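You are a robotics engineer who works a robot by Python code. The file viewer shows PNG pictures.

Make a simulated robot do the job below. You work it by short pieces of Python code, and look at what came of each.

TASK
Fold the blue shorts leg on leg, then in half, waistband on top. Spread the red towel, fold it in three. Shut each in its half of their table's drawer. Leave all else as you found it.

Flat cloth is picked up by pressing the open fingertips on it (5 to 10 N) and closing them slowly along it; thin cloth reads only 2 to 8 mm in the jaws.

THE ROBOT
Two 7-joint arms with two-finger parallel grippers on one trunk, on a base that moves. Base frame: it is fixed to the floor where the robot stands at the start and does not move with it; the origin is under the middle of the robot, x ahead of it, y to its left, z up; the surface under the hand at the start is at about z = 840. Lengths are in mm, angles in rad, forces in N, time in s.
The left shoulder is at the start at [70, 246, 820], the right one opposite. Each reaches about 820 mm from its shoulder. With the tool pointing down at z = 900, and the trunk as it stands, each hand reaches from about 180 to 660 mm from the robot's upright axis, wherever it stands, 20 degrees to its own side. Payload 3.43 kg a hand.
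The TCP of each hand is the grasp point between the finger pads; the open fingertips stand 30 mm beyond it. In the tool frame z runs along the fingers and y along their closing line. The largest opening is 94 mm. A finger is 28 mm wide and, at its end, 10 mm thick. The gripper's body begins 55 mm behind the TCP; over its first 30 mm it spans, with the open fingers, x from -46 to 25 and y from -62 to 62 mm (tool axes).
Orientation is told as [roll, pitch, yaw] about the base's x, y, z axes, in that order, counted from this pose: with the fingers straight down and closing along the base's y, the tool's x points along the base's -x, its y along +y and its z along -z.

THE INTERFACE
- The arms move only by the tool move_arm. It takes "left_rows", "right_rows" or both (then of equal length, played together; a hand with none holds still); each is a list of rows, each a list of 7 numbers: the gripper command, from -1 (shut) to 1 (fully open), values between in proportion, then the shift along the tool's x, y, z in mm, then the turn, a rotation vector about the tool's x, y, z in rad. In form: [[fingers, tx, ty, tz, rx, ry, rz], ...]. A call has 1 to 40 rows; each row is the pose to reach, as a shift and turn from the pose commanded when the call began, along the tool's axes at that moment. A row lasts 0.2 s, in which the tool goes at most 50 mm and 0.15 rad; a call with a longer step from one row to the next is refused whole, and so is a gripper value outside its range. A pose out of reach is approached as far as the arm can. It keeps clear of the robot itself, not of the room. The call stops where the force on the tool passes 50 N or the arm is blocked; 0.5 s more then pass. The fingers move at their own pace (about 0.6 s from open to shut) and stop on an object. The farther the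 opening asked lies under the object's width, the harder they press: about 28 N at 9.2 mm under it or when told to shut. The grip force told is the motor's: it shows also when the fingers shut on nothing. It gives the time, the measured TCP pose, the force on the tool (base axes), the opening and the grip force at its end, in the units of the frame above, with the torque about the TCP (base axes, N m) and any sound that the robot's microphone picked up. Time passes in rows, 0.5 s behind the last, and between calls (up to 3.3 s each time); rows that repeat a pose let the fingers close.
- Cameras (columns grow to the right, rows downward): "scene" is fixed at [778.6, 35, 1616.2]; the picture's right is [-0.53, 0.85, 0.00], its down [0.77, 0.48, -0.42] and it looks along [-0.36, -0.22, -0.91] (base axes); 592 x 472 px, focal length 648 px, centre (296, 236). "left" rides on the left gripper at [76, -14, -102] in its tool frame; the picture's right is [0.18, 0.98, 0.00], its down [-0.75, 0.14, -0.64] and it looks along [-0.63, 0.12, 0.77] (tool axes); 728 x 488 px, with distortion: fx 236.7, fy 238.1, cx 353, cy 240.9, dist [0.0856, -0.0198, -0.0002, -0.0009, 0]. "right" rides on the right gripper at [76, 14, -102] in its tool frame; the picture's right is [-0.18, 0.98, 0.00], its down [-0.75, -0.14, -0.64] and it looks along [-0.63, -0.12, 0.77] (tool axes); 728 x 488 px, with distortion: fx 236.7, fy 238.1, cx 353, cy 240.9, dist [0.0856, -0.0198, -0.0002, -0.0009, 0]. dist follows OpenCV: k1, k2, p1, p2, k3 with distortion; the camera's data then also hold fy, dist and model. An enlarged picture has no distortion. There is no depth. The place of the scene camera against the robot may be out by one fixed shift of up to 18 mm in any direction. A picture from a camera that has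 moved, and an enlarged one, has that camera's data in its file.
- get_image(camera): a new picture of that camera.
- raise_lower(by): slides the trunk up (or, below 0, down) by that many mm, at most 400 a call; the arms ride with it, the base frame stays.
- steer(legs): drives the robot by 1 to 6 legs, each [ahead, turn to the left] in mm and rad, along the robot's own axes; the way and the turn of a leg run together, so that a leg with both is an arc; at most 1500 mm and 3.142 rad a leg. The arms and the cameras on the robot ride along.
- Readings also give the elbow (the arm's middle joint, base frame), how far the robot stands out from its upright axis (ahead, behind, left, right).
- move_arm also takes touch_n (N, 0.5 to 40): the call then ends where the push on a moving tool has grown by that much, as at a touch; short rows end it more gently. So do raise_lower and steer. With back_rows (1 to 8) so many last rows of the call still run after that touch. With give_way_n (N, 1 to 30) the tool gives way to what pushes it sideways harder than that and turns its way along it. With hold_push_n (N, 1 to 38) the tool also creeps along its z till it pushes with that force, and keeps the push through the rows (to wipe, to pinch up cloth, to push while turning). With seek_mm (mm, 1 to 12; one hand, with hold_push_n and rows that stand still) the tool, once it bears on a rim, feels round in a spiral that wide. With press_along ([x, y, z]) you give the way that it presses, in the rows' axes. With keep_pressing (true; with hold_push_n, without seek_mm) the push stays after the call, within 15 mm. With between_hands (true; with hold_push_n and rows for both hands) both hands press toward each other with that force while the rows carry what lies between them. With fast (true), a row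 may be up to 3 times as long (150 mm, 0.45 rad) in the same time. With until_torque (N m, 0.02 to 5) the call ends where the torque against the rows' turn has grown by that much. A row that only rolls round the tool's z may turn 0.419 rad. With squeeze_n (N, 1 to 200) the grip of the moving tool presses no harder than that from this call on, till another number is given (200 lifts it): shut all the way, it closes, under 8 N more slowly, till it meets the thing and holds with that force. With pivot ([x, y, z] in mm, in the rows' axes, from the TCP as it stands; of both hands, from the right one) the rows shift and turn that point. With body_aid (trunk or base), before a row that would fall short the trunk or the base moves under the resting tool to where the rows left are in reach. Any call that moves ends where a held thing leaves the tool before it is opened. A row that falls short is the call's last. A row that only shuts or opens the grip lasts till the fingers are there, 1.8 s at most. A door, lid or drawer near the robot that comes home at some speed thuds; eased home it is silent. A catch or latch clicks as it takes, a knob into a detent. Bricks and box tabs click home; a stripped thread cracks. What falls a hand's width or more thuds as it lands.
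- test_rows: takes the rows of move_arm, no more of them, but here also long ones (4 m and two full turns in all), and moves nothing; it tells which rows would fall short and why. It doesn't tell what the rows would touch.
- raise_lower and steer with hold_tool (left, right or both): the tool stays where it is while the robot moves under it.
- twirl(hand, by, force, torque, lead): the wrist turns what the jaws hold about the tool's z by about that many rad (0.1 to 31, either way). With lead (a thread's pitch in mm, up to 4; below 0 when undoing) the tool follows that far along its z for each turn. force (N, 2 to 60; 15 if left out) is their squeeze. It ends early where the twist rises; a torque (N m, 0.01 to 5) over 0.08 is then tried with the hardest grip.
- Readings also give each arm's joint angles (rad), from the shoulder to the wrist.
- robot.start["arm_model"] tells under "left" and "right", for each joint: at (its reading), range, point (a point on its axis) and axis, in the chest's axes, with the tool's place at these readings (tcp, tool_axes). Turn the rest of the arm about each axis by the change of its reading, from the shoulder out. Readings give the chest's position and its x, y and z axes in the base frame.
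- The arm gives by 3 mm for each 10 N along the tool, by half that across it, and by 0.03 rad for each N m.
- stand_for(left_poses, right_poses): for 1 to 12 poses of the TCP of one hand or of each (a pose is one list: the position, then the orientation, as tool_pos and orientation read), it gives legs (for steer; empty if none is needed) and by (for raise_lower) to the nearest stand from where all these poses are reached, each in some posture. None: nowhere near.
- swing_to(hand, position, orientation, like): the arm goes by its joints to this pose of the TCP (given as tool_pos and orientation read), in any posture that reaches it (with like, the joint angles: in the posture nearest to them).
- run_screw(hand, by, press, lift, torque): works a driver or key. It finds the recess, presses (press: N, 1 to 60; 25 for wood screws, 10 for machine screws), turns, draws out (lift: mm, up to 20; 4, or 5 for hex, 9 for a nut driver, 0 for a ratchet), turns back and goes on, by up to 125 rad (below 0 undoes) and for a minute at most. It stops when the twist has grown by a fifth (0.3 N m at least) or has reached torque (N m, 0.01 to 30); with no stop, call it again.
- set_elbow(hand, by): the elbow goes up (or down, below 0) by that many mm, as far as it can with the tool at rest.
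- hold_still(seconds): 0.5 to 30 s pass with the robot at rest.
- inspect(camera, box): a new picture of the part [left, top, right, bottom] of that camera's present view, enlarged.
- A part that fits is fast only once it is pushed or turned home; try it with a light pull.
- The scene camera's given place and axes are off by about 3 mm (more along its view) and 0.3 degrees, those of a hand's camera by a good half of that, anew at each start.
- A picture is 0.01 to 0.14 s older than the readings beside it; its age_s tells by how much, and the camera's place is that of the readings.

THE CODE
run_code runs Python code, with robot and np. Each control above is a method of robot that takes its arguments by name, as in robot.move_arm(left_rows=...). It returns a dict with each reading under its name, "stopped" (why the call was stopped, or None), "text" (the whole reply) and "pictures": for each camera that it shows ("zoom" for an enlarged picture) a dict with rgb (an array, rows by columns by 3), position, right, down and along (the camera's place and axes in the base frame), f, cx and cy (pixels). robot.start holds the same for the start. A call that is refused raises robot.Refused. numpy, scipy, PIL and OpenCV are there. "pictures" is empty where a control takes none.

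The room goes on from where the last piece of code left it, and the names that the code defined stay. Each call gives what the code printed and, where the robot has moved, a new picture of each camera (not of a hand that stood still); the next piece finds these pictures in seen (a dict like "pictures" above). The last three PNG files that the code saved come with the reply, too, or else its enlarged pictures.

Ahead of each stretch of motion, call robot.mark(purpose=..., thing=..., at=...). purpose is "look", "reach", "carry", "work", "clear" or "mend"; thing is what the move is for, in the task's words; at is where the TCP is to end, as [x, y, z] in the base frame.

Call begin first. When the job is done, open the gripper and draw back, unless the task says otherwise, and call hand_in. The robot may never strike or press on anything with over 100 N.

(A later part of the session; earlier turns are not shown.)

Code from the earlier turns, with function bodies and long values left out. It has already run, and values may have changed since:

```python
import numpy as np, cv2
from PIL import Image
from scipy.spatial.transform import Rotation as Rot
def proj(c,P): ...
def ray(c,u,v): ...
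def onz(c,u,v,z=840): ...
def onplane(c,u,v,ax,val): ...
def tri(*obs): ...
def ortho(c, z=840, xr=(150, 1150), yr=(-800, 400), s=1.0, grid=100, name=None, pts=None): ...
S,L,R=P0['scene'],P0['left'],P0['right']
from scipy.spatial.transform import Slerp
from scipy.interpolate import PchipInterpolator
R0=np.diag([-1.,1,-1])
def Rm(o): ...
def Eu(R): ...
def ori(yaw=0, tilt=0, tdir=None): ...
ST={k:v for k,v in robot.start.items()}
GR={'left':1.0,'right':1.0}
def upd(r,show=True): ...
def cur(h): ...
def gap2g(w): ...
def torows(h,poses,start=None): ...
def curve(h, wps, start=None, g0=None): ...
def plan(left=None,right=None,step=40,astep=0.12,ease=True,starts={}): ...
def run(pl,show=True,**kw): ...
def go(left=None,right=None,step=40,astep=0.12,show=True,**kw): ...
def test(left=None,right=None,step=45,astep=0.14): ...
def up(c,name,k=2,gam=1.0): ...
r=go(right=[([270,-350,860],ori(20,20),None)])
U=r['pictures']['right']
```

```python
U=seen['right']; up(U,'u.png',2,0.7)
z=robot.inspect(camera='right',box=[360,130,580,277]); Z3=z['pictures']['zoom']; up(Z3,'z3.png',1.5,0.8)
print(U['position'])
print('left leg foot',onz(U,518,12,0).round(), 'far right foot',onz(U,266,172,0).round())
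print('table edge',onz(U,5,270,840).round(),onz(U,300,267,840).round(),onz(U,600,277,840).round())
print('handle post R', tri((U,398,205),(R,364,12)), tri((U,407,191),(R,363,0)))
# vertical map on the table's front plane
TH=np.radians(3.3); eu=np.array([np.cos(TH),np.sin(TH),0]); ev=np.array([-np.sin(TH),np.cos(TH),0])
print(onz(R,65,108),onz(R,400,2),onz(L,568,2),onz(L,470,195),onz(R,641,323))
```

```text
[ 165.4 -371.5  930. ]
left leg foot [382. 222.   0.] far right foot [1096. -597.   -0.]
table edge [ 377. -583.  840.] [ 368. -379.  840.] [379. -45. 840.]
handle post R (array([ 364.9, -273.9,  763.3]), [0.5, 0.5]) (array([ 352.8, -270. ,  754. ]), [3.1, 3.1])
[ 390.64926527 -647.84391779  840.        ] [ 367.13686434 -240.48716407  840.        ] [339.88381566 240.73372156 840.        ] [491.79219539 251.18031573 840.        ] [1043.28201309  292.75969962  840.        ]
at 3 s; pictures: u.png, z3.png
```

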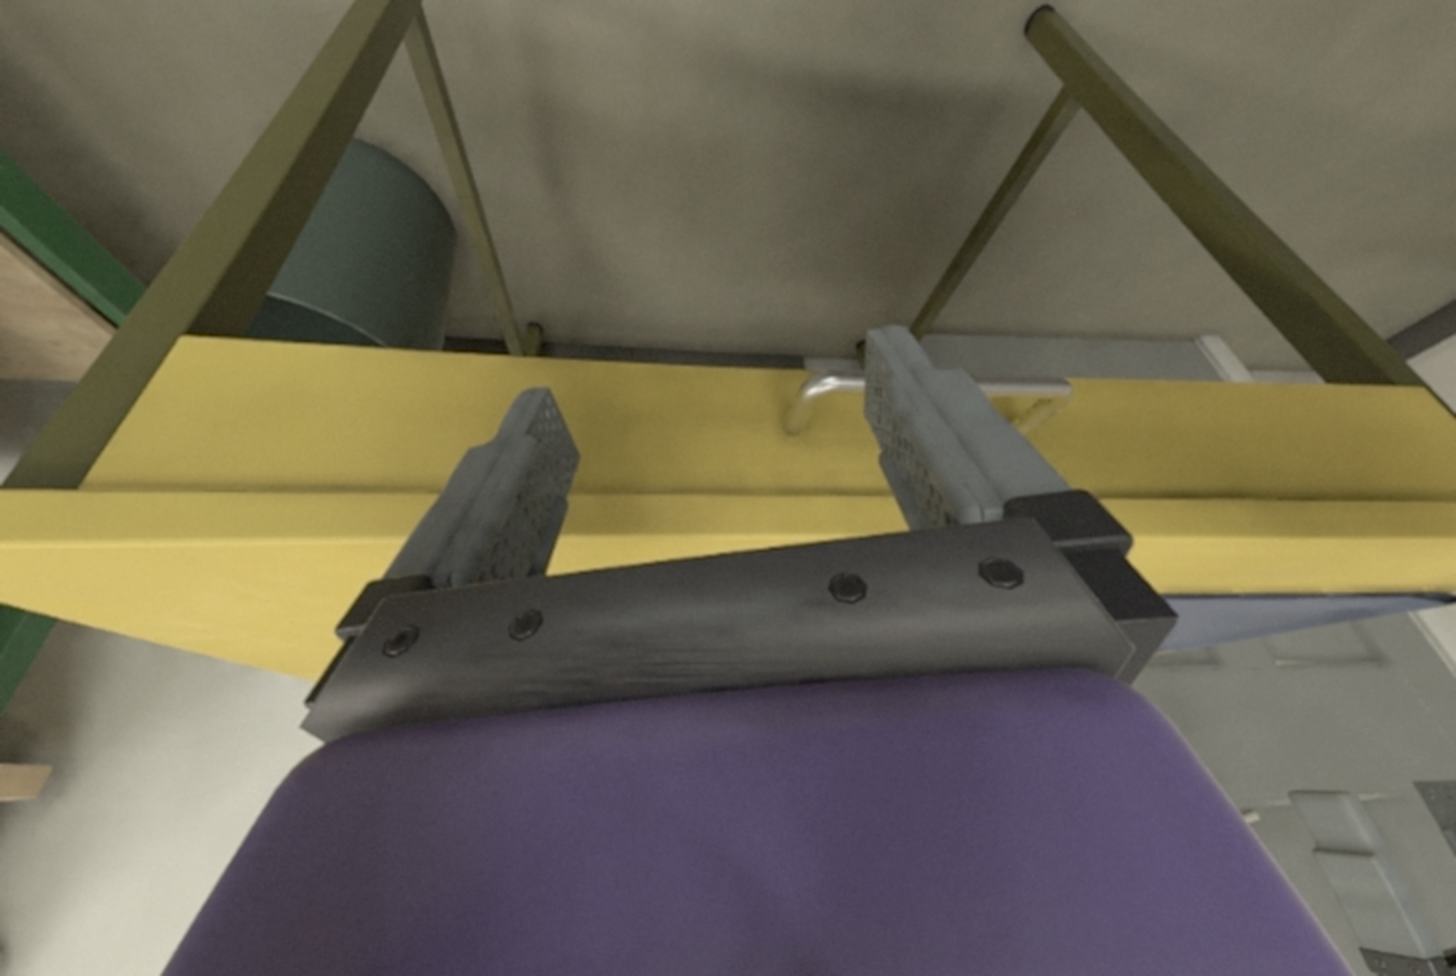

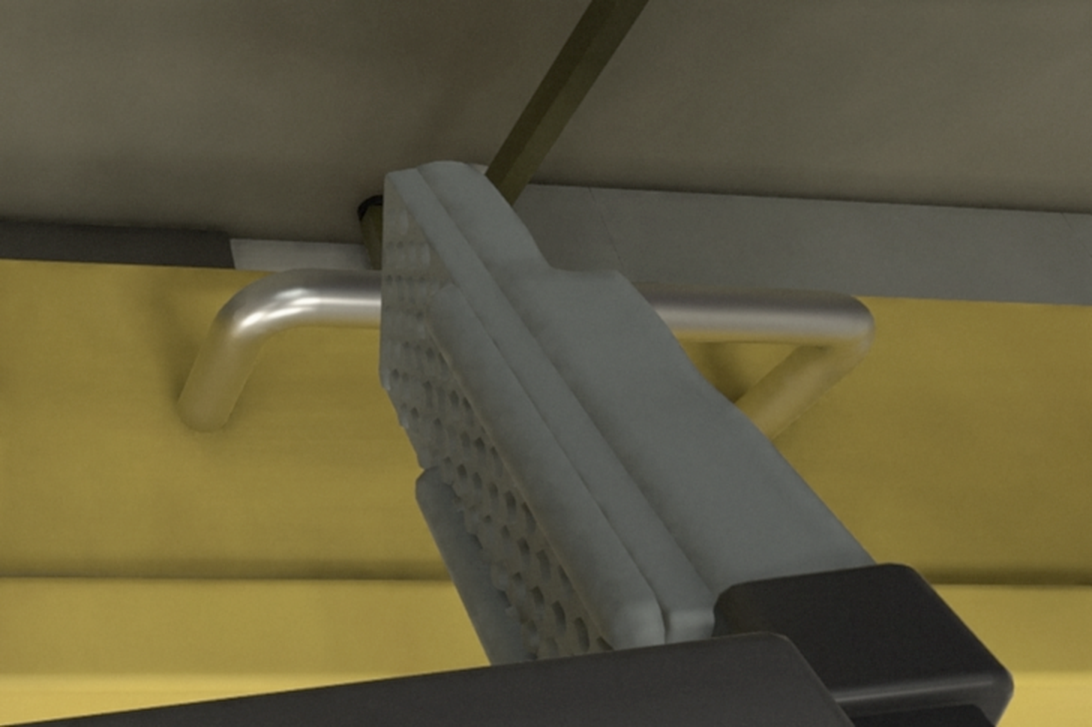

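```python
robot.mark(purpose='reach',thing="blue shorts",at=[457,107,1386])
r=upd(robot.raise_lower(by=400))
print(r['text'])
```

```text
t=8.6 stopped=None
 left: p=[456.3, 107.0, 1385.6] o=[0.0, 0.0, 0.0] F=[-0.3, -0.3, 0.2] gap=94.0 gf=0.0 elb=[154.0, 231.0, 1498.0]
 right: p=[269.9, -349.8, 1259.3] o=[-0.002, -0.351, 0.351] F=[-0.7, 0.3, -1.2] gap=94.0 gf=0.0 elb=[56.0, -535.0, 1187.0]
 base=[-0.5, -1.3, -0.004] chest=[0.1, -0.2, 1219.7]
time_s: 8.6
left_tool_pos: [456.3, 107.0, 1385.6]
left_orientation: [0.0, 0.0, 0.0]
left_contact_force: [-0.3, -0.3, 0.2]
left_wrist_torque: [0.06, -0.02, -0.01]
left_finger_gap: 94.0
left_gripper_force: 0.0
left_joint angles: [2.943, -0.01, 0.412, 1.239, 0.661, -2.124, 1.127]
left_elbow: [154.0, 231.0, 1498.0]
right_tool_pos: [269.9, -349.8, 1259.3]
right_orientation: [-0.002, -0.351, 0.351]
right_contact_force: [-0.7, 0.3, -1.2]
right_wrist_torque: [-0.04, -0.13, -0.02]
right_finger_gap: 94.0
right_gripper_force: 0.0
right_joint angles: [2.662, 1.794, 1.492, 2.391, 0.195, -2.813, 1.695]
right_elbow: [56.0, -535.0, 1187.0]
trunk travel left (down, up): [-800.0, 40.0]
robot x, y, heading: [-0.5, -1.3, -0.004]
stands out: [510.0, 270.0, 310.0, 600.0]
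chest position: [0.1, -0.2, 1219.7]
chest axes: [[1.0, 0.0, -0.0001], [0.0, 1.0, 0.0002], [0.0001, -0.0002, 1.0]]
at 9 s; pictures: scene, right, left
```

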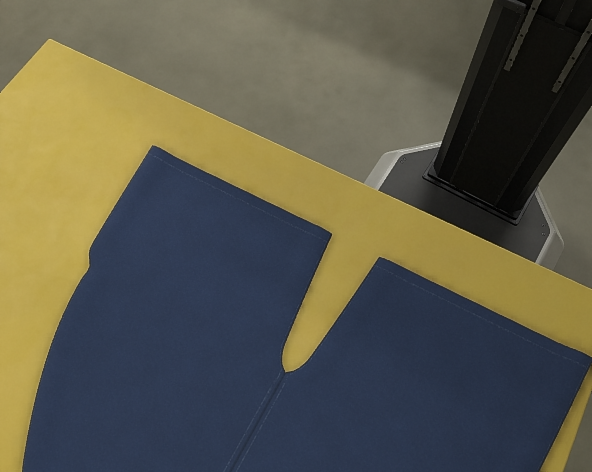

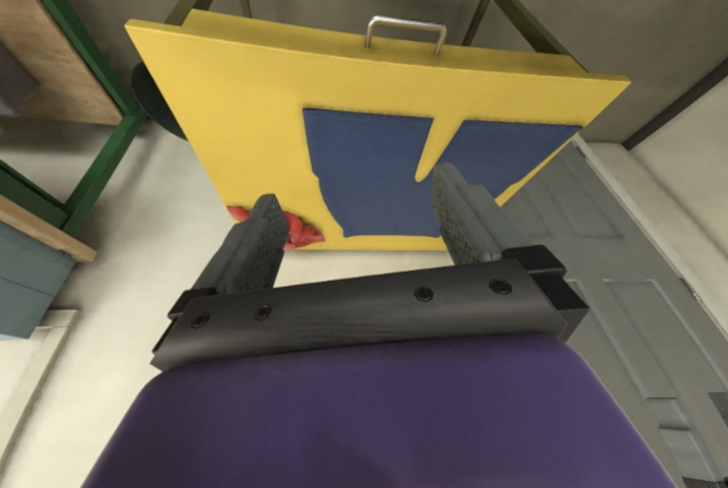

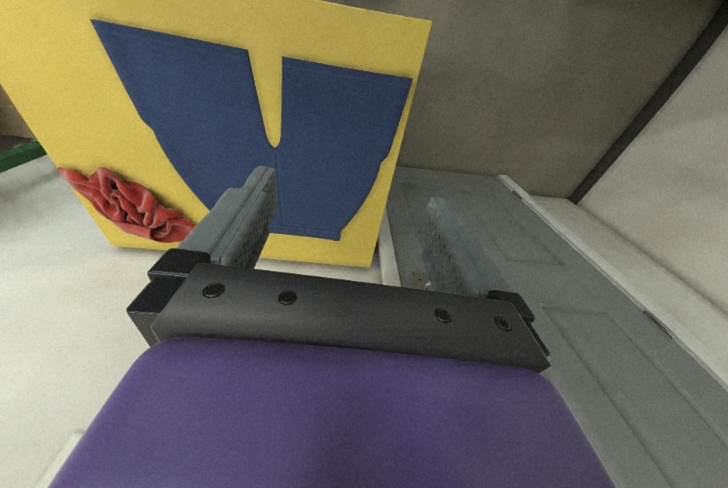

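```python
L1,R1,S1=seen['left'],seen['right'],seen['scene']
z=robot.inspect(camera='left',box=[30,0,450,282]); ZL1=z['pictures']['zoom']
ortho(ZL1,z=839,xr=(300,1150),yr=(-700,350),name='o1.png',s=1.1)
z=robot.inspect(camera='left',box=[40,150,210,264]); ZT=z['pictures']['zoom']; up(ZT,'zt.png',1.5)
z=robot.inspect(camera='scene',box=[350,90,590,281]); Z=z['pictures']['zoom']; up(Z,'zs.png',1.5,0.6)
print('handle',tri((R1,374,19),(U,409,192)),tri((R1,444,27),(U,533,193)),tri((R1,368,45),(U,396,213)))
print('drawer front low corners',tri((R1,191,10),(U,90,168)),tri((R1,572,56),(U,713,194)))
print('table corners',tri((R1,125,20),(R,65,108)),tri((R1,631,82),(L1,432,20)))
print('hem corners',tri((R1,303,108),(L1,90,20),(R,290,140)),tri((R1,584,126),(L1,413,78),(L,490,135.5)),tri((R1,434,118),(L1,247,49),(L,86,71),(R,519.5,73)))
```

```text
handle (array([ 339. , -269.9,  766.2]), [2.1, 2.1]) (array([ 330.5, -135.7,  765.5]), [0.2, 0.2]) (array([ 376. , -271.6,  765.7]), [1.6, 1.6])
drawer front low corners (array([ 397.6, -593.3,  717.9]), [0.7, 0.7]) (array([354.5, 196.5, 720.5]), [0.6, 0.6])
table corners (array([ 388.5, -653.5,  830.4]), [3.9, 3.9]) (array([338.1, 238.9, 847.4]), [0.4, 0.4])
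hem corners (array([ 464.8, -392.7,  849.6]), [2.7, 2.3, 1.1]) (array([426.8, 232.7, 852.7]), [1.4, 1.2, 2.4]) (array([ 448.2, -113.2,  845.6]), [0.4, 2.3, 2.1, 1.6])
at 9 s; pictures: o1.png, zt.png, zs.png
```

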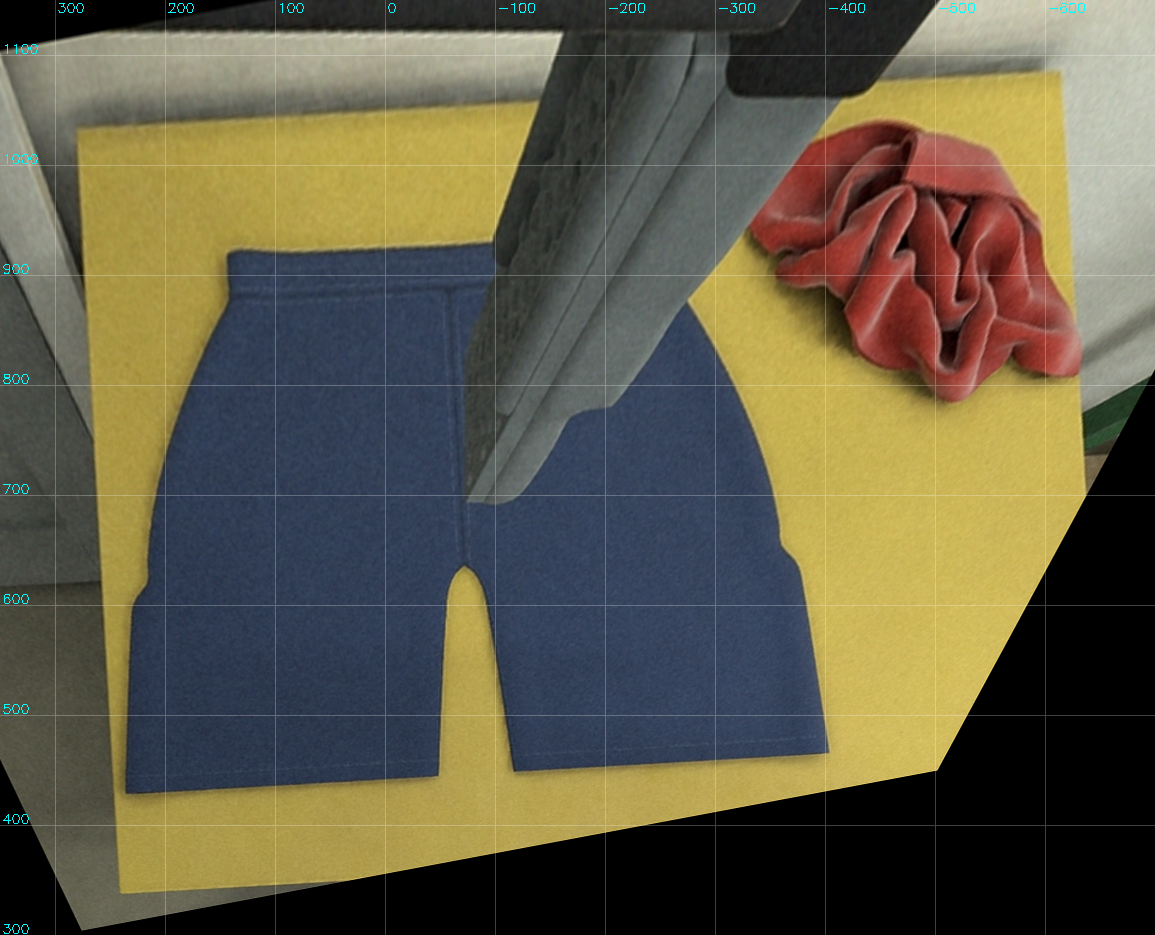

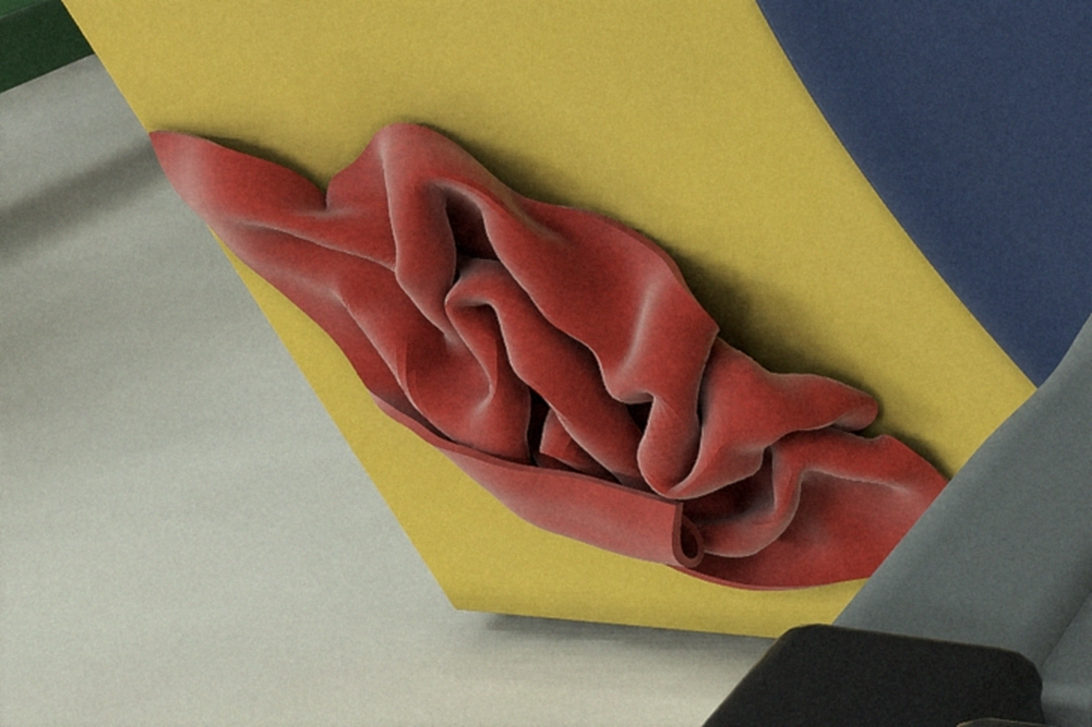

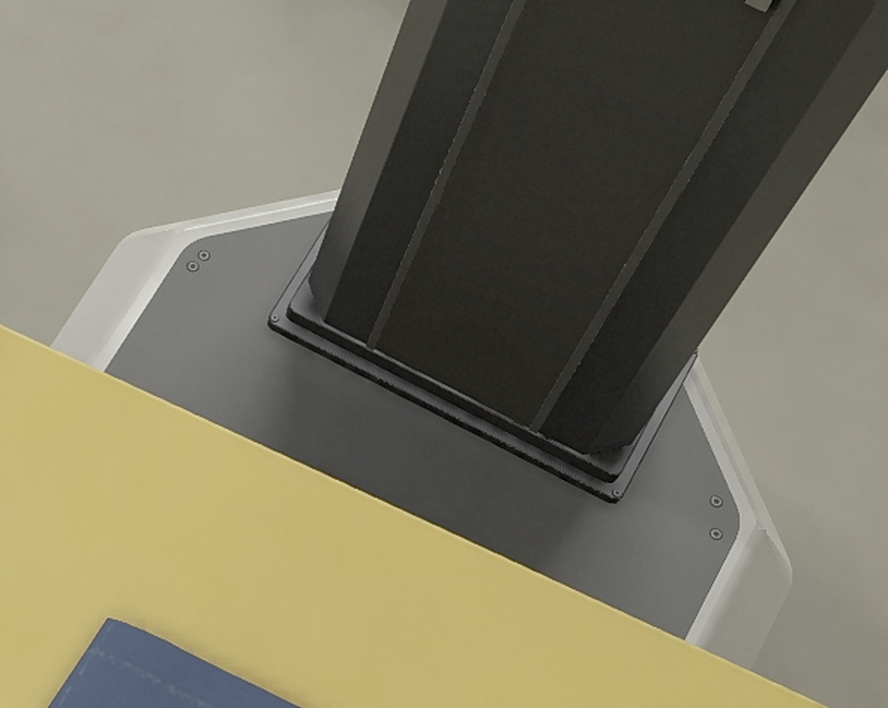

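```python
for zz in (50,100,150,200,250,300):
    f=lambda u,v:onz(Z,u/1.5,v/1.5,zz).round()[:2]
    print(zz,'outer',f(128,235),f(792,570),'top',f(190,240),f(742,520),'flange',f(268,323),f(616,502),'col',f(328,320),f(590,455),'diag',f(335,210),f(690,385))
z=robot.inspect(camera='right',box=[280,170,460,290]); ZW=z['pictures']['zoom']; 
ortho(ZW,z=843,xr=(750,1100),yr=(-450,200),name='o1.png',s=1.6,grid=50)
ortho(ZL1,z=843,xr=(750,1100),yr=(-450,200),name='o2.png',s=1.6,grid=50)
z=robot.inspect(camera='right',box=[280,90,350,137]); ZH=z['pictures']['zoom']; up(ZH,'zh.png',1.2)
```

```text
50 outer [-197. -276.] [-200.  264.] top [-218. -233.] [-218.  218.] flange [-184. -149.] [-184.  135.] col [-210. -112.] [-209.  103.] diag [-301. -151.] [-302.  142.]
100 outer [-166. -266.] [-169.  256.] top [-186. -224.] [-187.  212.] flange [-153. -143.] [-153.  131.] col [-179. -107.] [-178.  101.] diag [-267. -145.] [-268.  139.]
150 outer [-135. -256.] [-138.  249.] top [-154. -216.] [-155.  206.] flange [-123. -137.] [-122.  128.] col [-147. -102.] [-146.   99.] diag [-232. -139.] [-233.  135.]
200 outer [-104. -246.] [-106.  242.] top [-123. -207.] [-123.  200.] flange [ -92. -131.] [-92. 125.] col [-116.  -98.] [-115.   96.] diag [-198. -133.] [-199.  132.]
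250 outer [ -72. -236.] [-75. 235.] top [ -91. -199.] [-91. 195.] flange [ -61. -125.] [-61. 122.] col [-84. -93.] [-83.  94.] diag [-163. -127.] [-164.  128.]
300 outer [ -41. -226.] [-44. 227.] top [ -59. -190.] [-59. 189.] flange [ -30. -119.] [-30. 119.] col [-53. -88.] [-51.  92.] diag [-129. -121.] [-130.  125.]
at 9 s; pictures: o1.png, o2.png, zh.png
```

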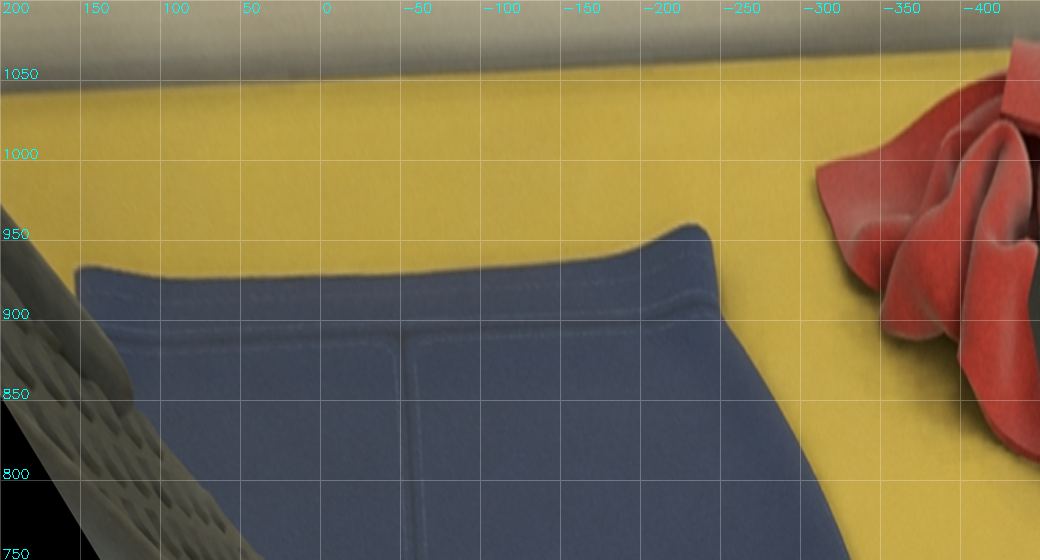

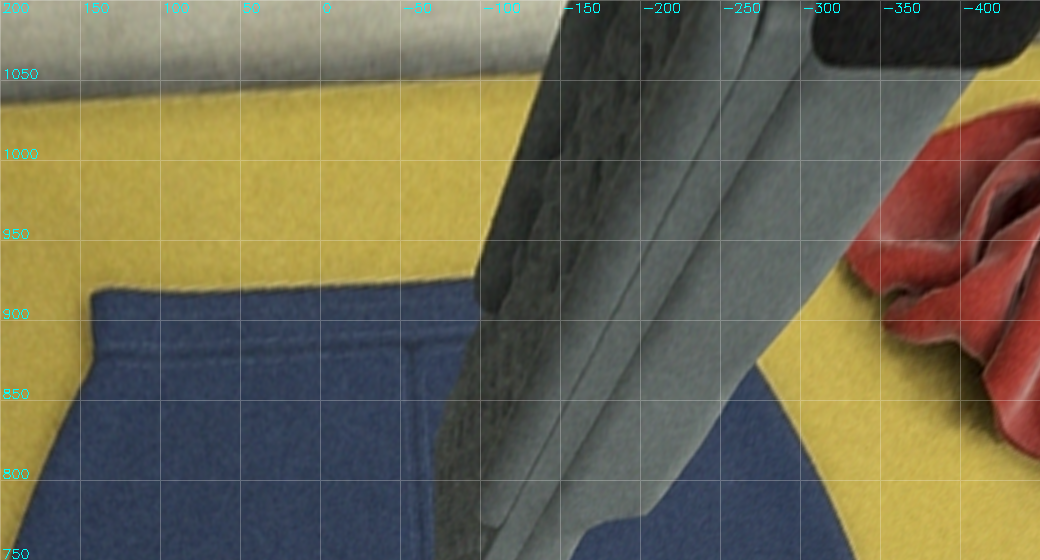

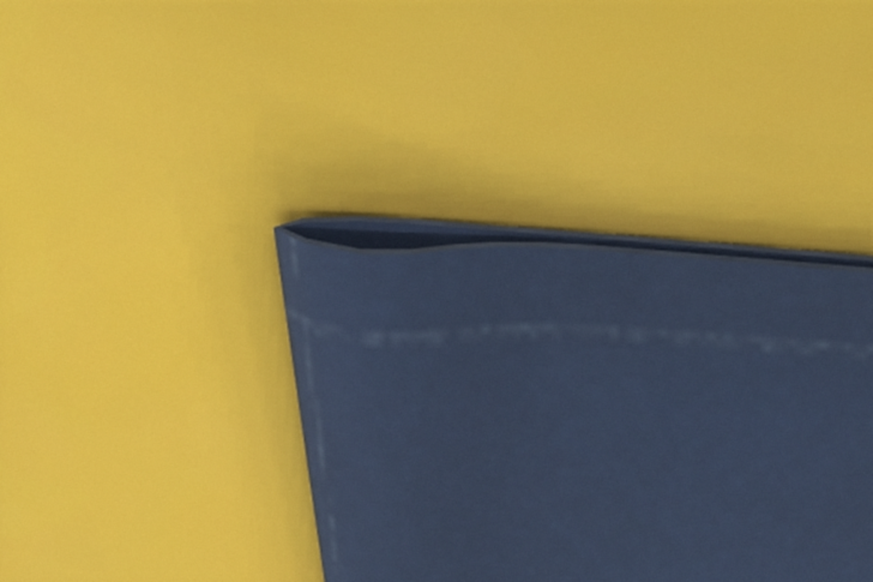

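```python
print('shelf post foot',onz(R1,137,115,0).round(),'bin',onz(R1,135,80,300).round(), 'post',tri((R1,130,112),(R,197,255)))
print('corner of room',onz(L1,575,202,0).round(),onz(L1,728,12,0).round())
for yy in(-130,-150,-170): print('chest',onplane(S,418,27,1,yy).round(),onplane(S,397,123,1,yy).round())
def basepose():
    c=ST['chest position'];a=np.array(ST['chest axes']);return np.array([c[0],c[1],np.degrees(np.arctan2(a[0][1],a[0][0])),c[2]])
def virt(b,p,R,g=None):
    # the pose that, from the present stand, equals (p,R) from stand b=(x,y,deg[,chest z])
    n=basepose(); Rz=Rot.from_euler('z',n[2]-b[2],degrees=True).as_matrix()
    q=Rz@(np.array(p,float)-[b[0],b[1],0])+[n[0],n[1],(n[3]-b[3]) if len(b)>3 else 0]
    return (q,Rz@R,g)
def vtest(seq):
    # seq: list of (stand,left(p,R) or None,right(p,R) or None); one long row each
    rows={}
    for i,h in ((1,'left'),(2,'right')):
        last=(*cur(h),1); ps=[]
        for s in seq:
            if s[i] is not None: last=virt(s[0],*s[i],1) if s[0] is not None else (np.array(s[i][0],float),s[i][1],1)
            ps.append(last)
        rows[h+'_rows']=torows(h,ps)
    r=robot.test_rows(**rows); print(r['text']); return r
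Y=3.4
for A,th1 in (((280,-130),-25),((280,-130),-15),((280,-130),-35),((260,-130),-20)):
    print(A,th1)
    b=(*A,th1)
    vtest([(None,([400,0,1200],ori(10)),([380,-420,1200],ori(10))),(b,([487,-379,960],ori(Y)),None),(b,([487,-379,870],ori(Y)),None)])
```

```text
shelf post foot [ 1173. -1290.     0.] bin [  800. -1014.   300.] post (array([ 858. , -989.5,  481.3]), [46.1, 46.1])
corner of room [ 982. 1757.    0.] [  33. 1689.    0.]
chest [ 244. -130. 1035.] [ 235. -130.  832.]
chest [ 179. -150.  964.] [ 169. -150.  737.]
chest [ 114. -170.  894.] [ 103. -170.  642.]
(280, -130) -25
every row is in reach
(280, -130) -15
every row is in reach
(280, -130) -35
every row is in reach
(260, -130) -20
every row is in reach
at 9 s; pictures: scene
```

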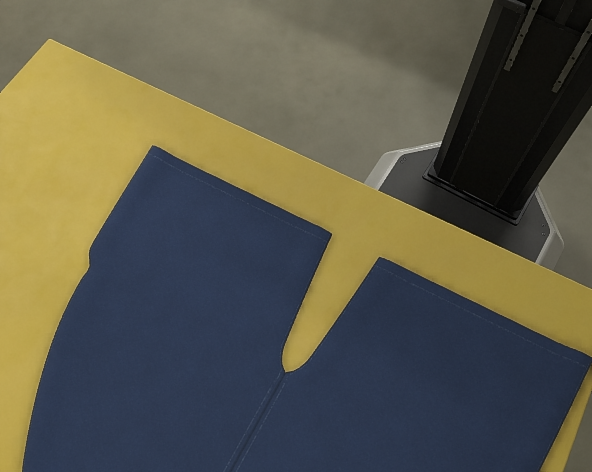

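```python
print(basepose(), ST['left_tool_pos'], ST['right_tool_pos'])
A=(280,-130)
home=(None,([400,0,1200],ori(10)),([380,-420,1200],ori(10)))
Hg=[487,-379,870]; Wg=[915,-232,870]
for th in (-15,-10,-5,0):
    b=(*A,th)
    print('--- heading',th,'H only')
    vtest([home,(b,([487,-379,960],ori(Y)),None),(b,(Hg,ori(Y)),None)])
for th,tl in ((-15,20),(-10,15),(-5,10),(0,0)):
  for Hm in ([487,-379,870],[510,-290,940],[520,-220,980],[530,-150,990]):
    b=(*A,th)
    print('--- heading',th,'tilt',tl,Hm)
    vtest([home,(b,(Hm,ori(Y)),None),(b,None,([880,-260,1000],ori(Y,tl+15))),(b,None,(Wg,ori(Y,tl)))])
```

```text
[ 1.0000e-01 -2.0000e-01  0.0000e+00  1.2197e+03] [456.3, 107.0, 1385.6] [269.9, -349.8, 1259.3]
--- heading -15 H only
every row is in reach
--- heading -10 H only
every row is in reach
--- heading -5 H only
left hand would fall short: row 2, 3 (row 2: the arm would meet the robot's body; short by 19.0 mm and 0.0 rad; no clear posture reaches the last pose from here; it does with the base -100.0 mm ahead and 0.0 to the left and the trunk moved by -150.0; it does with the tool turned by [-0.262, -0.035, 0.0] rad about the base axes; with body_aid the robot looks for a place from which the rows are in reach)
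--- heading 0 H only
left hand would fall short: row 2, 3 (row 2: joint 2 at its end (1 is at the shoulder); short by 48.0 mm and 0.017 rad; no clear posture reaches the last pose from here; it does with the tool turned by [-0.524, -0.035, 0.0] rad about the base axes; with body_aid the robot looks for a place from which the rows are in reach)
--- heading -15 tilt 20 [487, -379, 870]
right hand would fall short: row 4 (row 4: the arm would meet the other arm; short by 6.0 mm and 0.017 rad; another posture of the arm reaches the last pose; with body_aid the robot looks for a place from which the rows are in reach)
--- heading -15 tilt 20 [510, -290, 940]
every row is in reach
--- heading -15 tilt 20 [520, -220, 980]
every row is in reach
--- heading -15 tilt 20 [530, -150, 990]
every row is in reach
--- heading -10 tilt 15 [487, -379, 870]
every row is in reach
--- heading -10 tilt 15 [510, -290, 940]
every row is in reach
--- heading -10 tilt 15 [520, -220, 980]
every row is in reach
--- heading -10 tilt 15 [530, -150, 990]
every row is in reach
--- heading -5 tilt 10 [487, -379, 870]
left hand would fall short: row 2, 3, 4 (row 2: the arm would meet the robot's body; short by 37.0 mm and 0.0 rad; no clear posture reaches the last pose from here; it does with the base -100.0 mm ahead and 0.0 to the left and the trunk moved by -150.0; it does with the tool turned by [-0.262, -0.035, 0.0] rad about the base axes; with body_aid the robot looks for a place from which the rows are in reach)
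--- heading -5 tilt 10 [510, -290, 940]
every row is in reach
--- heading -5 tilt 10 [520, -220, 980]
every row is in reach
--- heading -5 tilt 10 [530, -150, 990]
every row is in reach
--- heading 0 tilt 0 [487, -379, 870]
left hand would fall short: row 2, 3, 4 (row 2: the arm would meet the robot's body; short by 69.0 mm and 0.017 rad; no clear posture reaches the last pose from here; it does with the tool turned by [-0.524, -0.035, 0.0] rad about the base axes; with body_aid the robot looks for a place from which the rows are in reach)
--- heading 0 tilt 0 [510, -290, 940]
every row is in reach
--- heading 0 tilt 0 [520, -220, 980]
every row is in reach
--- heading 0 tilt 0 [530, -150, 990]
every row is in reach
at 9 s; pictures: scene
```

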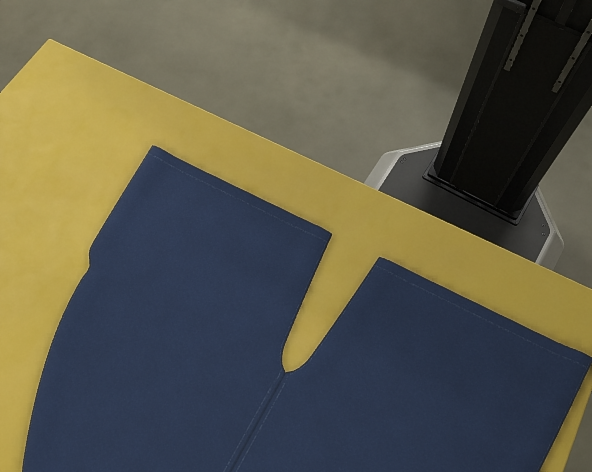

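```python
def foldtest(A,th1,th2,tl0,tl1,tl2,cz=1220,hx=500):
    print('=====',A,th1,th2,tl0,tl1,tl2,cz,hx)
    b=(*A,th1,cz); c=(*A,th2,cz)
    Hm=([hx,-70,1070],ori(Y,-10)); Wm=([910,-65,1010],ori(Y,tl1))
    seq=[(b,([487,-379,960],ori(Y)),([880,-270,1000],ori(Y,tl0+12))),(b,(Hg,ori(Y)),(Wg,ori(Y,tl0))),
         (b,([490,-330,960],ori(Y)),([914,-200,935],ori(Y,(tl0*2+tl1)/3))),(b,([495,-210,1040],ori(Y,-5)),([912,-135,990],ori(Y,(tl0+tl1*2)/3))),(b,Hm,Wm)]
    for t in np.linspace(th1,th2,4)[1:]: seq.append(((*A,t,cz),Hm,Wm))
    seq+=[(c,([470,90,1020],ori(Y,-5)),([902,30,975],ori(Y,(tl1+tl2)/2))),(c,([450,199,880],ori(Y)),([897,110,880],ori(Y,tl2)))]
    vtest(seq)
foldtest((280,-130),-10,30,15,25,10)
foldtest((280,-130),-10,20,15,25,20)
foldtest((290,-150),-8,28,5,22,10)
foldtest((290,-170),-5,30,0,20,10)
foldtest((290,-170),-5,30,0,20,10,1160)
foldtest((280,-200),-3,35,0,20,10)
```

```text
===== (280, -130) -10 30 15 25 10 1220 500
left hand would fall short: row 5, 6 (row 5: the arm would meet the robot's body; short by 87.0 mm and 0.052 rad; another posture of the arm reaches the last pose; with body_aid the robot looks for a place from which the rows are in reach)
===== (280, -130) -10 20 15 25 20 1220 500
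left hand would fall short: row 5, 6, 9, 10 (row 5: the arm would meet the robot's body; short by 87.0 mm and 0.052 rad; another posture of the arm reaches the last pose; with body_aid the robot looks for a place from which the rows are in reach)
===== (290, -150) -8 28 5 22 10 1220 500
left hand would fall short: row 4, 5, 6, 10 (row 4: the arm would meet the robot's body; short by 140.0 mm and 0.087 rad; another posture of the arm reaches the last pose; with body_aid the robot looks for a place from which the rows are in reach)
right hand would fall short: row 5 (row 5: the arm would meet the other arm; short by 35.0 mm and 0.052 rad; another posture of the arm reaches the last pose; with body_aid the robot looks for a place from which the rows are in reach)
===== (290, -170) -5 30 0 20 10 1220 500
left hand would fall short: row 3, 4, 5, 6, 7, 8, 9, 10 (row 3: the arm would meet the robot's body; short by 31.0 mm and 0.0 rad; another posture of the arm reaches the last pose; with body_aid the robot looks for a place from which the rows are in reach)
right hand would fall short: row 5 (row 5: the arm would meet the other arm; short by 5.0 mm and 0.0 rad; another posture of the arm reaches the last pose; with body_aid the robot looks for a place from which the rows are in reach)
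===== (290, -170) -5 30 0 20 10 1160 500
left hand would fall short: row 3, 4, 5, 6 (row 3: the arm would meet the other arm; short by 88.0 mm and 0.0 rad; another posture of the arm reaches the last pose; with body_aid the robot looks for a place from which the rows are in reach)
===== (280, -200) -3 35 0 20 10 1220 500
left hand would fall short: row 1, 2, 3, 4, 5, 6 (row 1: the arm would meet the robot's body; short by 45.0 mm and 0.017 rad; another posture of the arm reaches the last pose; with body_aid the robot looks for a place from which the rows are in reach)
right hand would fall short: row 2, 3, 5 (row 2: the arm would meet the other arm; short by 58.0 mm and 0.087 rad; another posture of the arm reaches the last pose; with body_aid the robot looks for a place from which the rows are in reach)
at 9 s; pictures: scene
```

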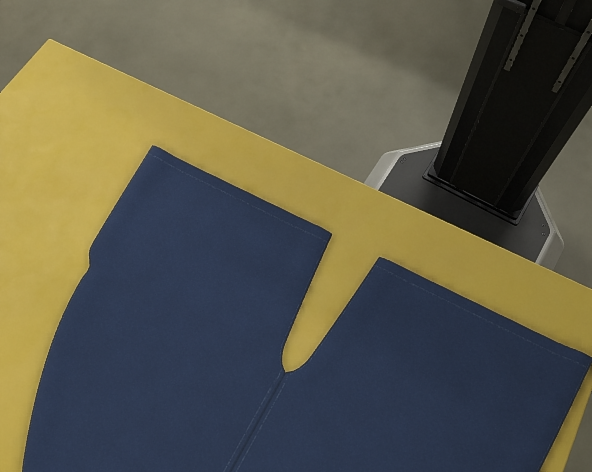

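```python
def foldtest(A,th1,th2,tl0,tl1,tl2,cz=1220,hx=505,hy=-130,hz=1030,ht=-20,wy=-90):
    print('=====',A,th1,th2,tl0,tl1,tl2,cz,hx,hy,hz,ht)
    b=(*A,th1,cz); c=(*A,th2,cz)
    Hm=([hx,hy,hz],ori(Y,ht)); Wm=([910,wy,1000],ori(Y,tl1))
    seq=[(b,([487,-379,960],ori(Y)),([880,-270,1000],ori(Y,tl0+12))),(b,(Hg,ori(Y)),(Wg,ori(Y,tl0))),
         (b,([492,-335,950],ori(Y,ht/3)),([914,-200,935],ori(Y,(tl0*2+tl1)/3))),(b,([500,-240,1010],ori(Y,ht*2/3)),([912,-150,980],ori(Y,(tl0+tl1*2)/3))),(b,Hm,Wm)]
    for t in np.linspace(th1,th2,4)[1:]: seq.append(((*A,t,cz),Hm,Wm))
    seq+=[(c,([490,-10,1030],ori(Y,ht)),([906,-20,1000],ori(Y,tl1))),(c,([470,100,990],ori(Y,ht/2)),([902,45,965],ori(Y,(tl1+tl2)/2))),(c,([450,199,880],ori(Y)),([897,110,880],ori(Y,tl2)))]
    vtest(seq)
foldtest((280,-130),-10,25,15,22,15)
foldtest((280,-130),-10,25,15,22,15,1255)
foldtest((265,-130),-10,25,20,26,18,1220)
foldtest((265,-130),-10,25,20,26,18,1220,hy=-100,wy=-80)
foldtest((265,-130),-8,22,20,26,22,1220,hy=-100,wy=-80,ht=-15)
foldtest((265,-150),-8,25,18,26,22,1220,hy=-110,wy=-80,ht=-15)
```

```text
===== (280, -130) -10 25 15 22 15 1220 505 -130 1030 -20
every row is in reach
===== (280, -130) -10 25 15 22 15 1255 505 -130 1030 -20
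left hand would fall short: row 2 (row 2: the arm would meet the robot's body; short by 30.0 mm and 0.0 rad; another posture of the arm reaches the last pose; with body_aid the robot looks for a place from which the rows are in reach)
===== (265, -130) -10 25 20 26 18 1220 505 -130 1030 -20
every row is in reach
===== (265, -130) -10 25 20 26 18 1220 505 -100 1030 -20
every row is in reach
===== (265, -130) -8 22 20 26 22 1220 505 -100 1030 -15
left hand would fall short: row 2 (row 2: the arm would meet the robot's body; short by 16.0 mm and 0.0 rad; another posture of the arm reaches the last pose; with body_aid the robot looks for a place from which the rows are in reach)
===== (265, -150) -8 25 18 26 22 1220 505 -110 1030 -15
every row is in reach
at 9 s; pictures: scene
```

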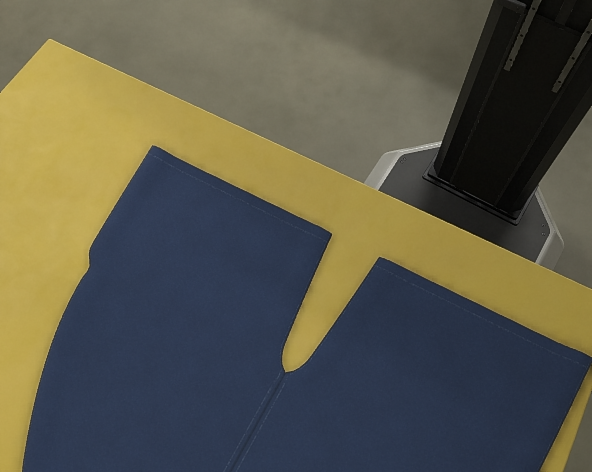

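```python
from scipy.optimize import fsolve
def arc(x,y,th,a,d):
    if abs(d)<1e-6: return x+a*np.cos(th),y+a*np.sin(th),th
    r=a/d; return x+r*(np.sin(th+d)-np.sin(th)),y-r*(np.cos(th+d)-np.cos(th)),th+d
def scurve(tx,ty,tdeg,sign=1):
    b=basepose(); th0=np.radians(b[2]); dt=np.radians(tdeg)-th0
    def F(q):
        s=arc(b[0],b[1],th0,q[0],q[1]); s=arc(*s,q[0],dt-q[1]); return [s[0]-tx,s[1]-ty]
    D=np.hypot(tx-b[0],ty-b[1]); q=fsolve(F,[sign*D/2,0.01])
    return [[float(q[0]),float(q[1])],[float(q[0]),float(dt-q[1])]]
b1=(275,-140,-10)
legs=scurve(*b1); print(legs)
g40=gap2g(42)
lw=virt(b1,[487,-370,985],ori(Y),g40); rw=virt(b1,[870,-245,1010],ori(Y,28),g40)
print(lw[0],rw[0])
Lw=[([380,-20,1170],ori(8),0.5),lw]; Rw=[([450,-290,1160],ori(15,24),0.5),rw]
t=test(left=Lw,right=Rw)
if 'every row' in t['text']:
    robot.mark(purpose='reach',thing="blue shorts",at=[487,-370,985])
    go(left=Lw,right=Rw,step=45)
```

```text
[[158.23710276393265, -0.8531683877507137], [158.23710276393265, 0.6786354625512807]]
[ 248.8183245  -189.89236953  985.        ] [ 6.04293672e+02 -2.84148354e-01  1.01000000e+03]
16 rows: every row is in reach
t=13.3 stopped=None
 left: p=[249.0, -190.7, 985.3] o=[0.004, -0.002, 0.23] F=[-0.6, -0.1, 0.1] gap=42.0 gf=0.0 elb=[317.0, 114.0, 1299.0]
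 right: p=[604.6, 0.0, 1009.9] o=[0.002, -0.483, 0.236] F=[-0.4, -1.1, -1.7] gap=42.0 gf=0.0 elb=[349.0, -288.0, 1290.0]
 base=[-0.5, -1.3, -0.004] chest=[-0.1, -0.4, 1220.5]
 left joints allow a turn about the tool's z of: [5.585, -0.175] | right joints allow a turn about the tool's z of: [2.269, -4.363]
at 13 s; pictures: scene, right, left
```

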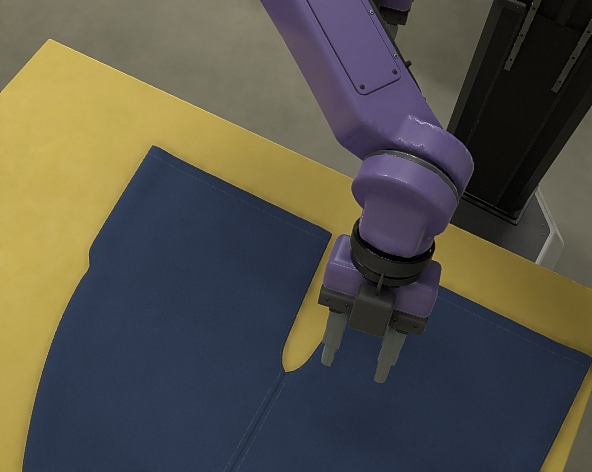

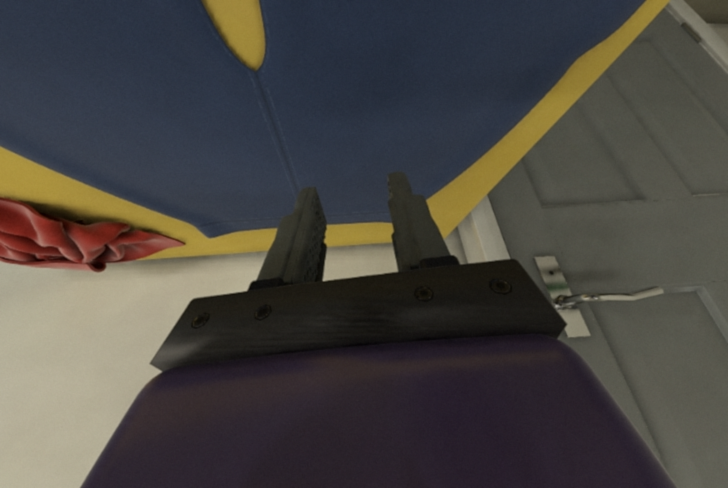

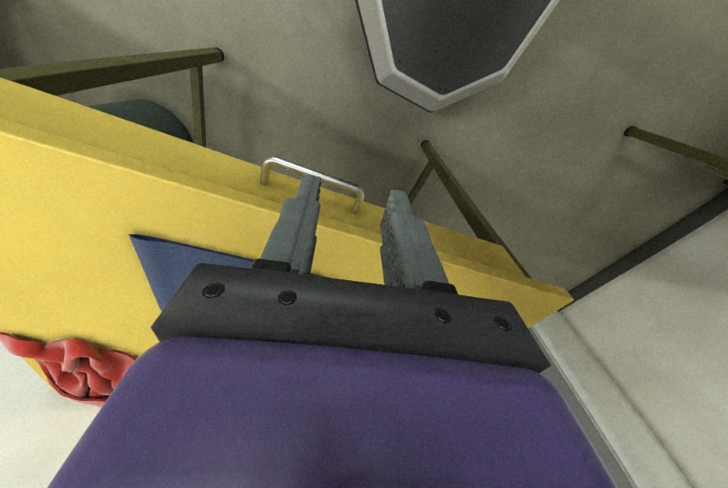

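```python
L2,R2=seen['left'],seen['right']
for zz in (150,200,250): print(zz,[onz(L2,u,v,zz).round()[:2] for u,v in ((378,85),(435,111),(503,82))])
print('feet',[onz(L2,u,v,0).round()[:2] for u,v in ((221,54),(425,144),(628,132))])
print('handle',tri((L2,269,160),(R1,374,19),(U,409,192)),tri((L2,361,190),(R1,444,27),(U,533,193)))
print('posts',tri((L2,263,183),(R1,368,45),(U,396,213)),tri((L2,356,211),(R1,437,53)))
print('H',tri((L2,130,235),(R1,303,108),(L1,90,20),(R,290,140)))
print('table L corner',tri((L2,574,299),(R1,631,82),(L1,432,20)))
up(L2,'a.png',2,0.8)
```

```text
150 [array([259., -95.]), array([246., 122.]), array([ 98., 271.])]
200 [array([ 254., -102.]), array([242., 103.]), array([102., 245.])]
250 [array([ 250., -109.]), array([239.,  85.]), array([107., 218.])]
feet [array([ 422., -615.]), array([377., 215.]), array([ 26., 950.])]
handle (array([ 336.8, -272.2,  770.5]), [2.0, 3.4, 1.8]) (array([ 328.2, -140. ,  768.9]), [2.6, 2.9, 0.7])
posts (array([ 373.8, -273.8,  769.6]), [2.2, 2.9, 1.6]) (array([ 366.3, -132.2,  767.8]), [2.3, 2.3])
H (array([ 465. , -393.8,  847.6]), [1.9, 2.5, 2.7, 1.7])
table L corner (array([338. , 241.2, 841. ]), [3.2, 3.8, 1.0])
at 13 s; pictures: a.png
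```

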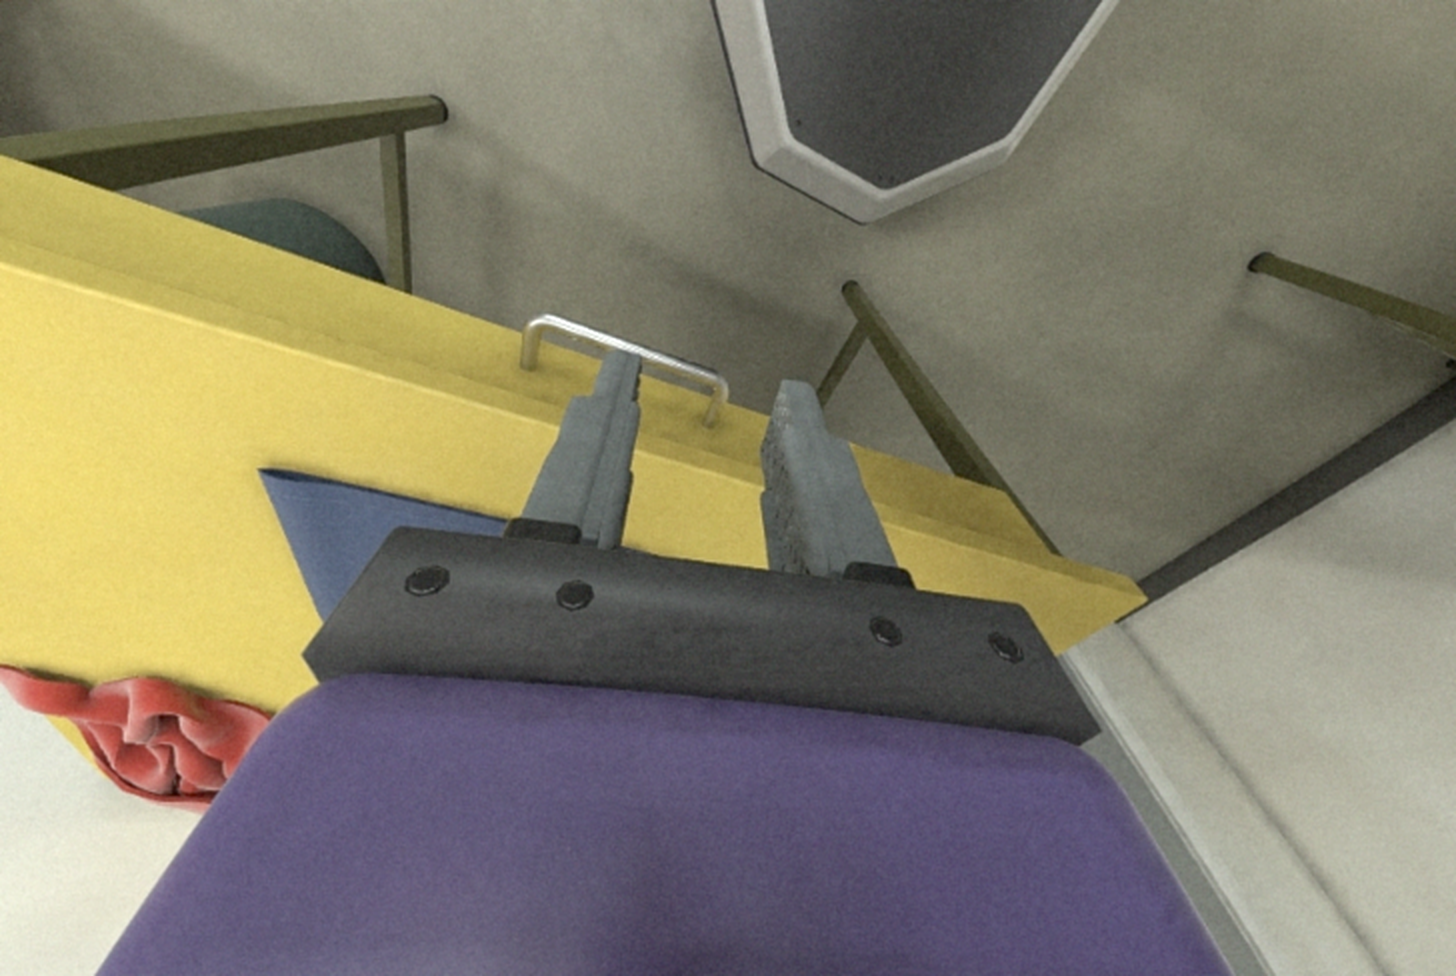

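```python
robot.mark(purpose='reach',thing="blue shorts",at=[487,-370,985])
r=upd(robot.steer(legs=scurve(*b1)))
print(basepose())
```

```text
t=19.3 stopped=None
 left: p=[472.2, -388.3, 984.7] o=[0.002, 0.0, 0.017] F=[-0.5, 0.4, 0.0] gap=42.0 gf=0.2 elb=[626.0, -97.0, 1237.0]
 right: p=[861.0, -280.4, 1009.6] o=[0.002, -0.487, 0.017] F=[-0.6, -0.5, -2.0] gap=42.0 gf=0.0 elb=[548.0, -506.0, 1291.0]
 base=[270.4, -148.1, -0.222] chest=[271.0, -148.5, 1219.8]
[ 271.         -148.5         -12.60897464 1219.8       ]
at 19 s; pictures: scene, right, left
```

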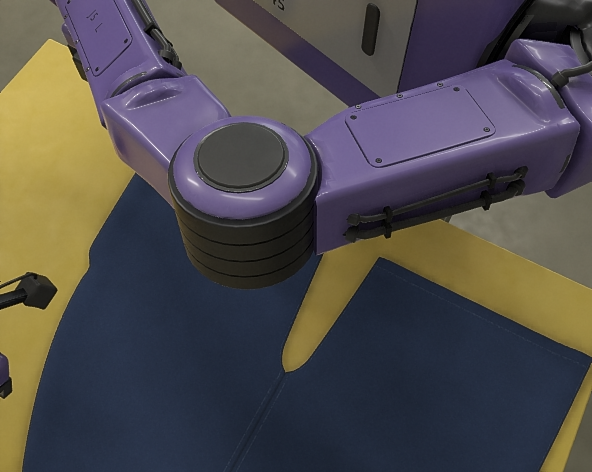

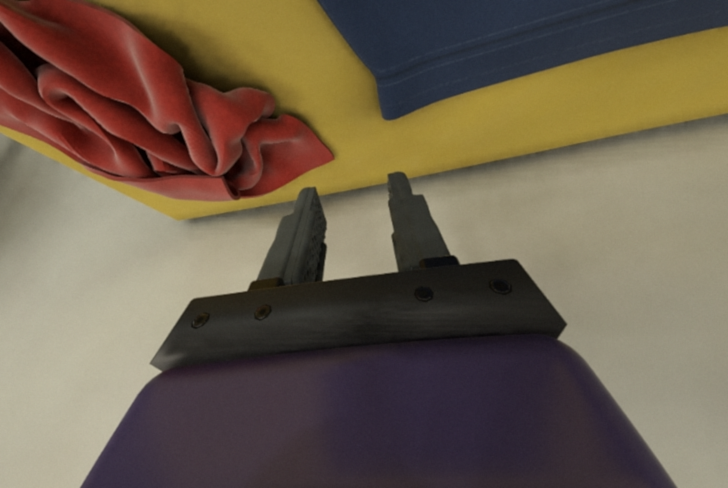

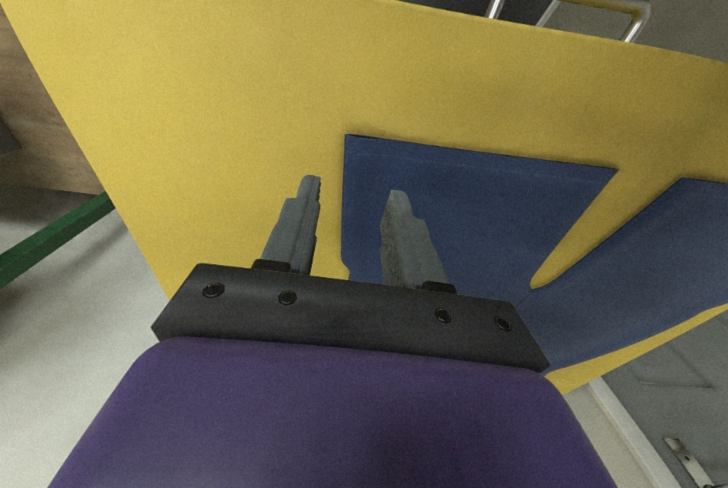

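```python
L3,R3=seen['left'],seen['right']
z=robot.inspect(camera='right',box=[300,10,500,144]); ZR=z['pictures']['zoom']; up(ZR,'a.png',1.3,0.7)
ortho(ZR,z=846,xr=(820,1000),yr=(-340,-140),s=4,grid=20,name='b.png')
ortho(L3,z=846,xr=(420,600),yr=(-460,-260),s=4,grid=20,name='c.png')
print('H',tri((L3,345,134.5),(L2,130,235),(R1,303,108),(L1,90,20),(R,290,140)),onz(L3,345,134.5,847))
print('W',tri((R3,385,119),(R2,209,237),(R1,344,236)))
print('towel tip',tri((R3,334,158),(R2,186,244),(R1,326,241)))
print('table far corner',tri((R3,178,220),(L1,113,246)))
```

```text
H (array([ 465.7, -395. ,  846.2]), [2.2, 1.2, 3.3, 2.4, 2.0]) [ 465.75637408 -397.15367795  847.        ]
W (array([ 938.6, -241.8,  851.9]), [0.7, 1.6, 1.9])
towel tip (array([ 988.2, -307.8,  845.1]), [1.0, 1.1, 1.2])
table far corner (array([1094.4, -617.9,  833. ]), [0.4, 0.4])
at 19 s; pictures: a.png, b.png, c.png
```

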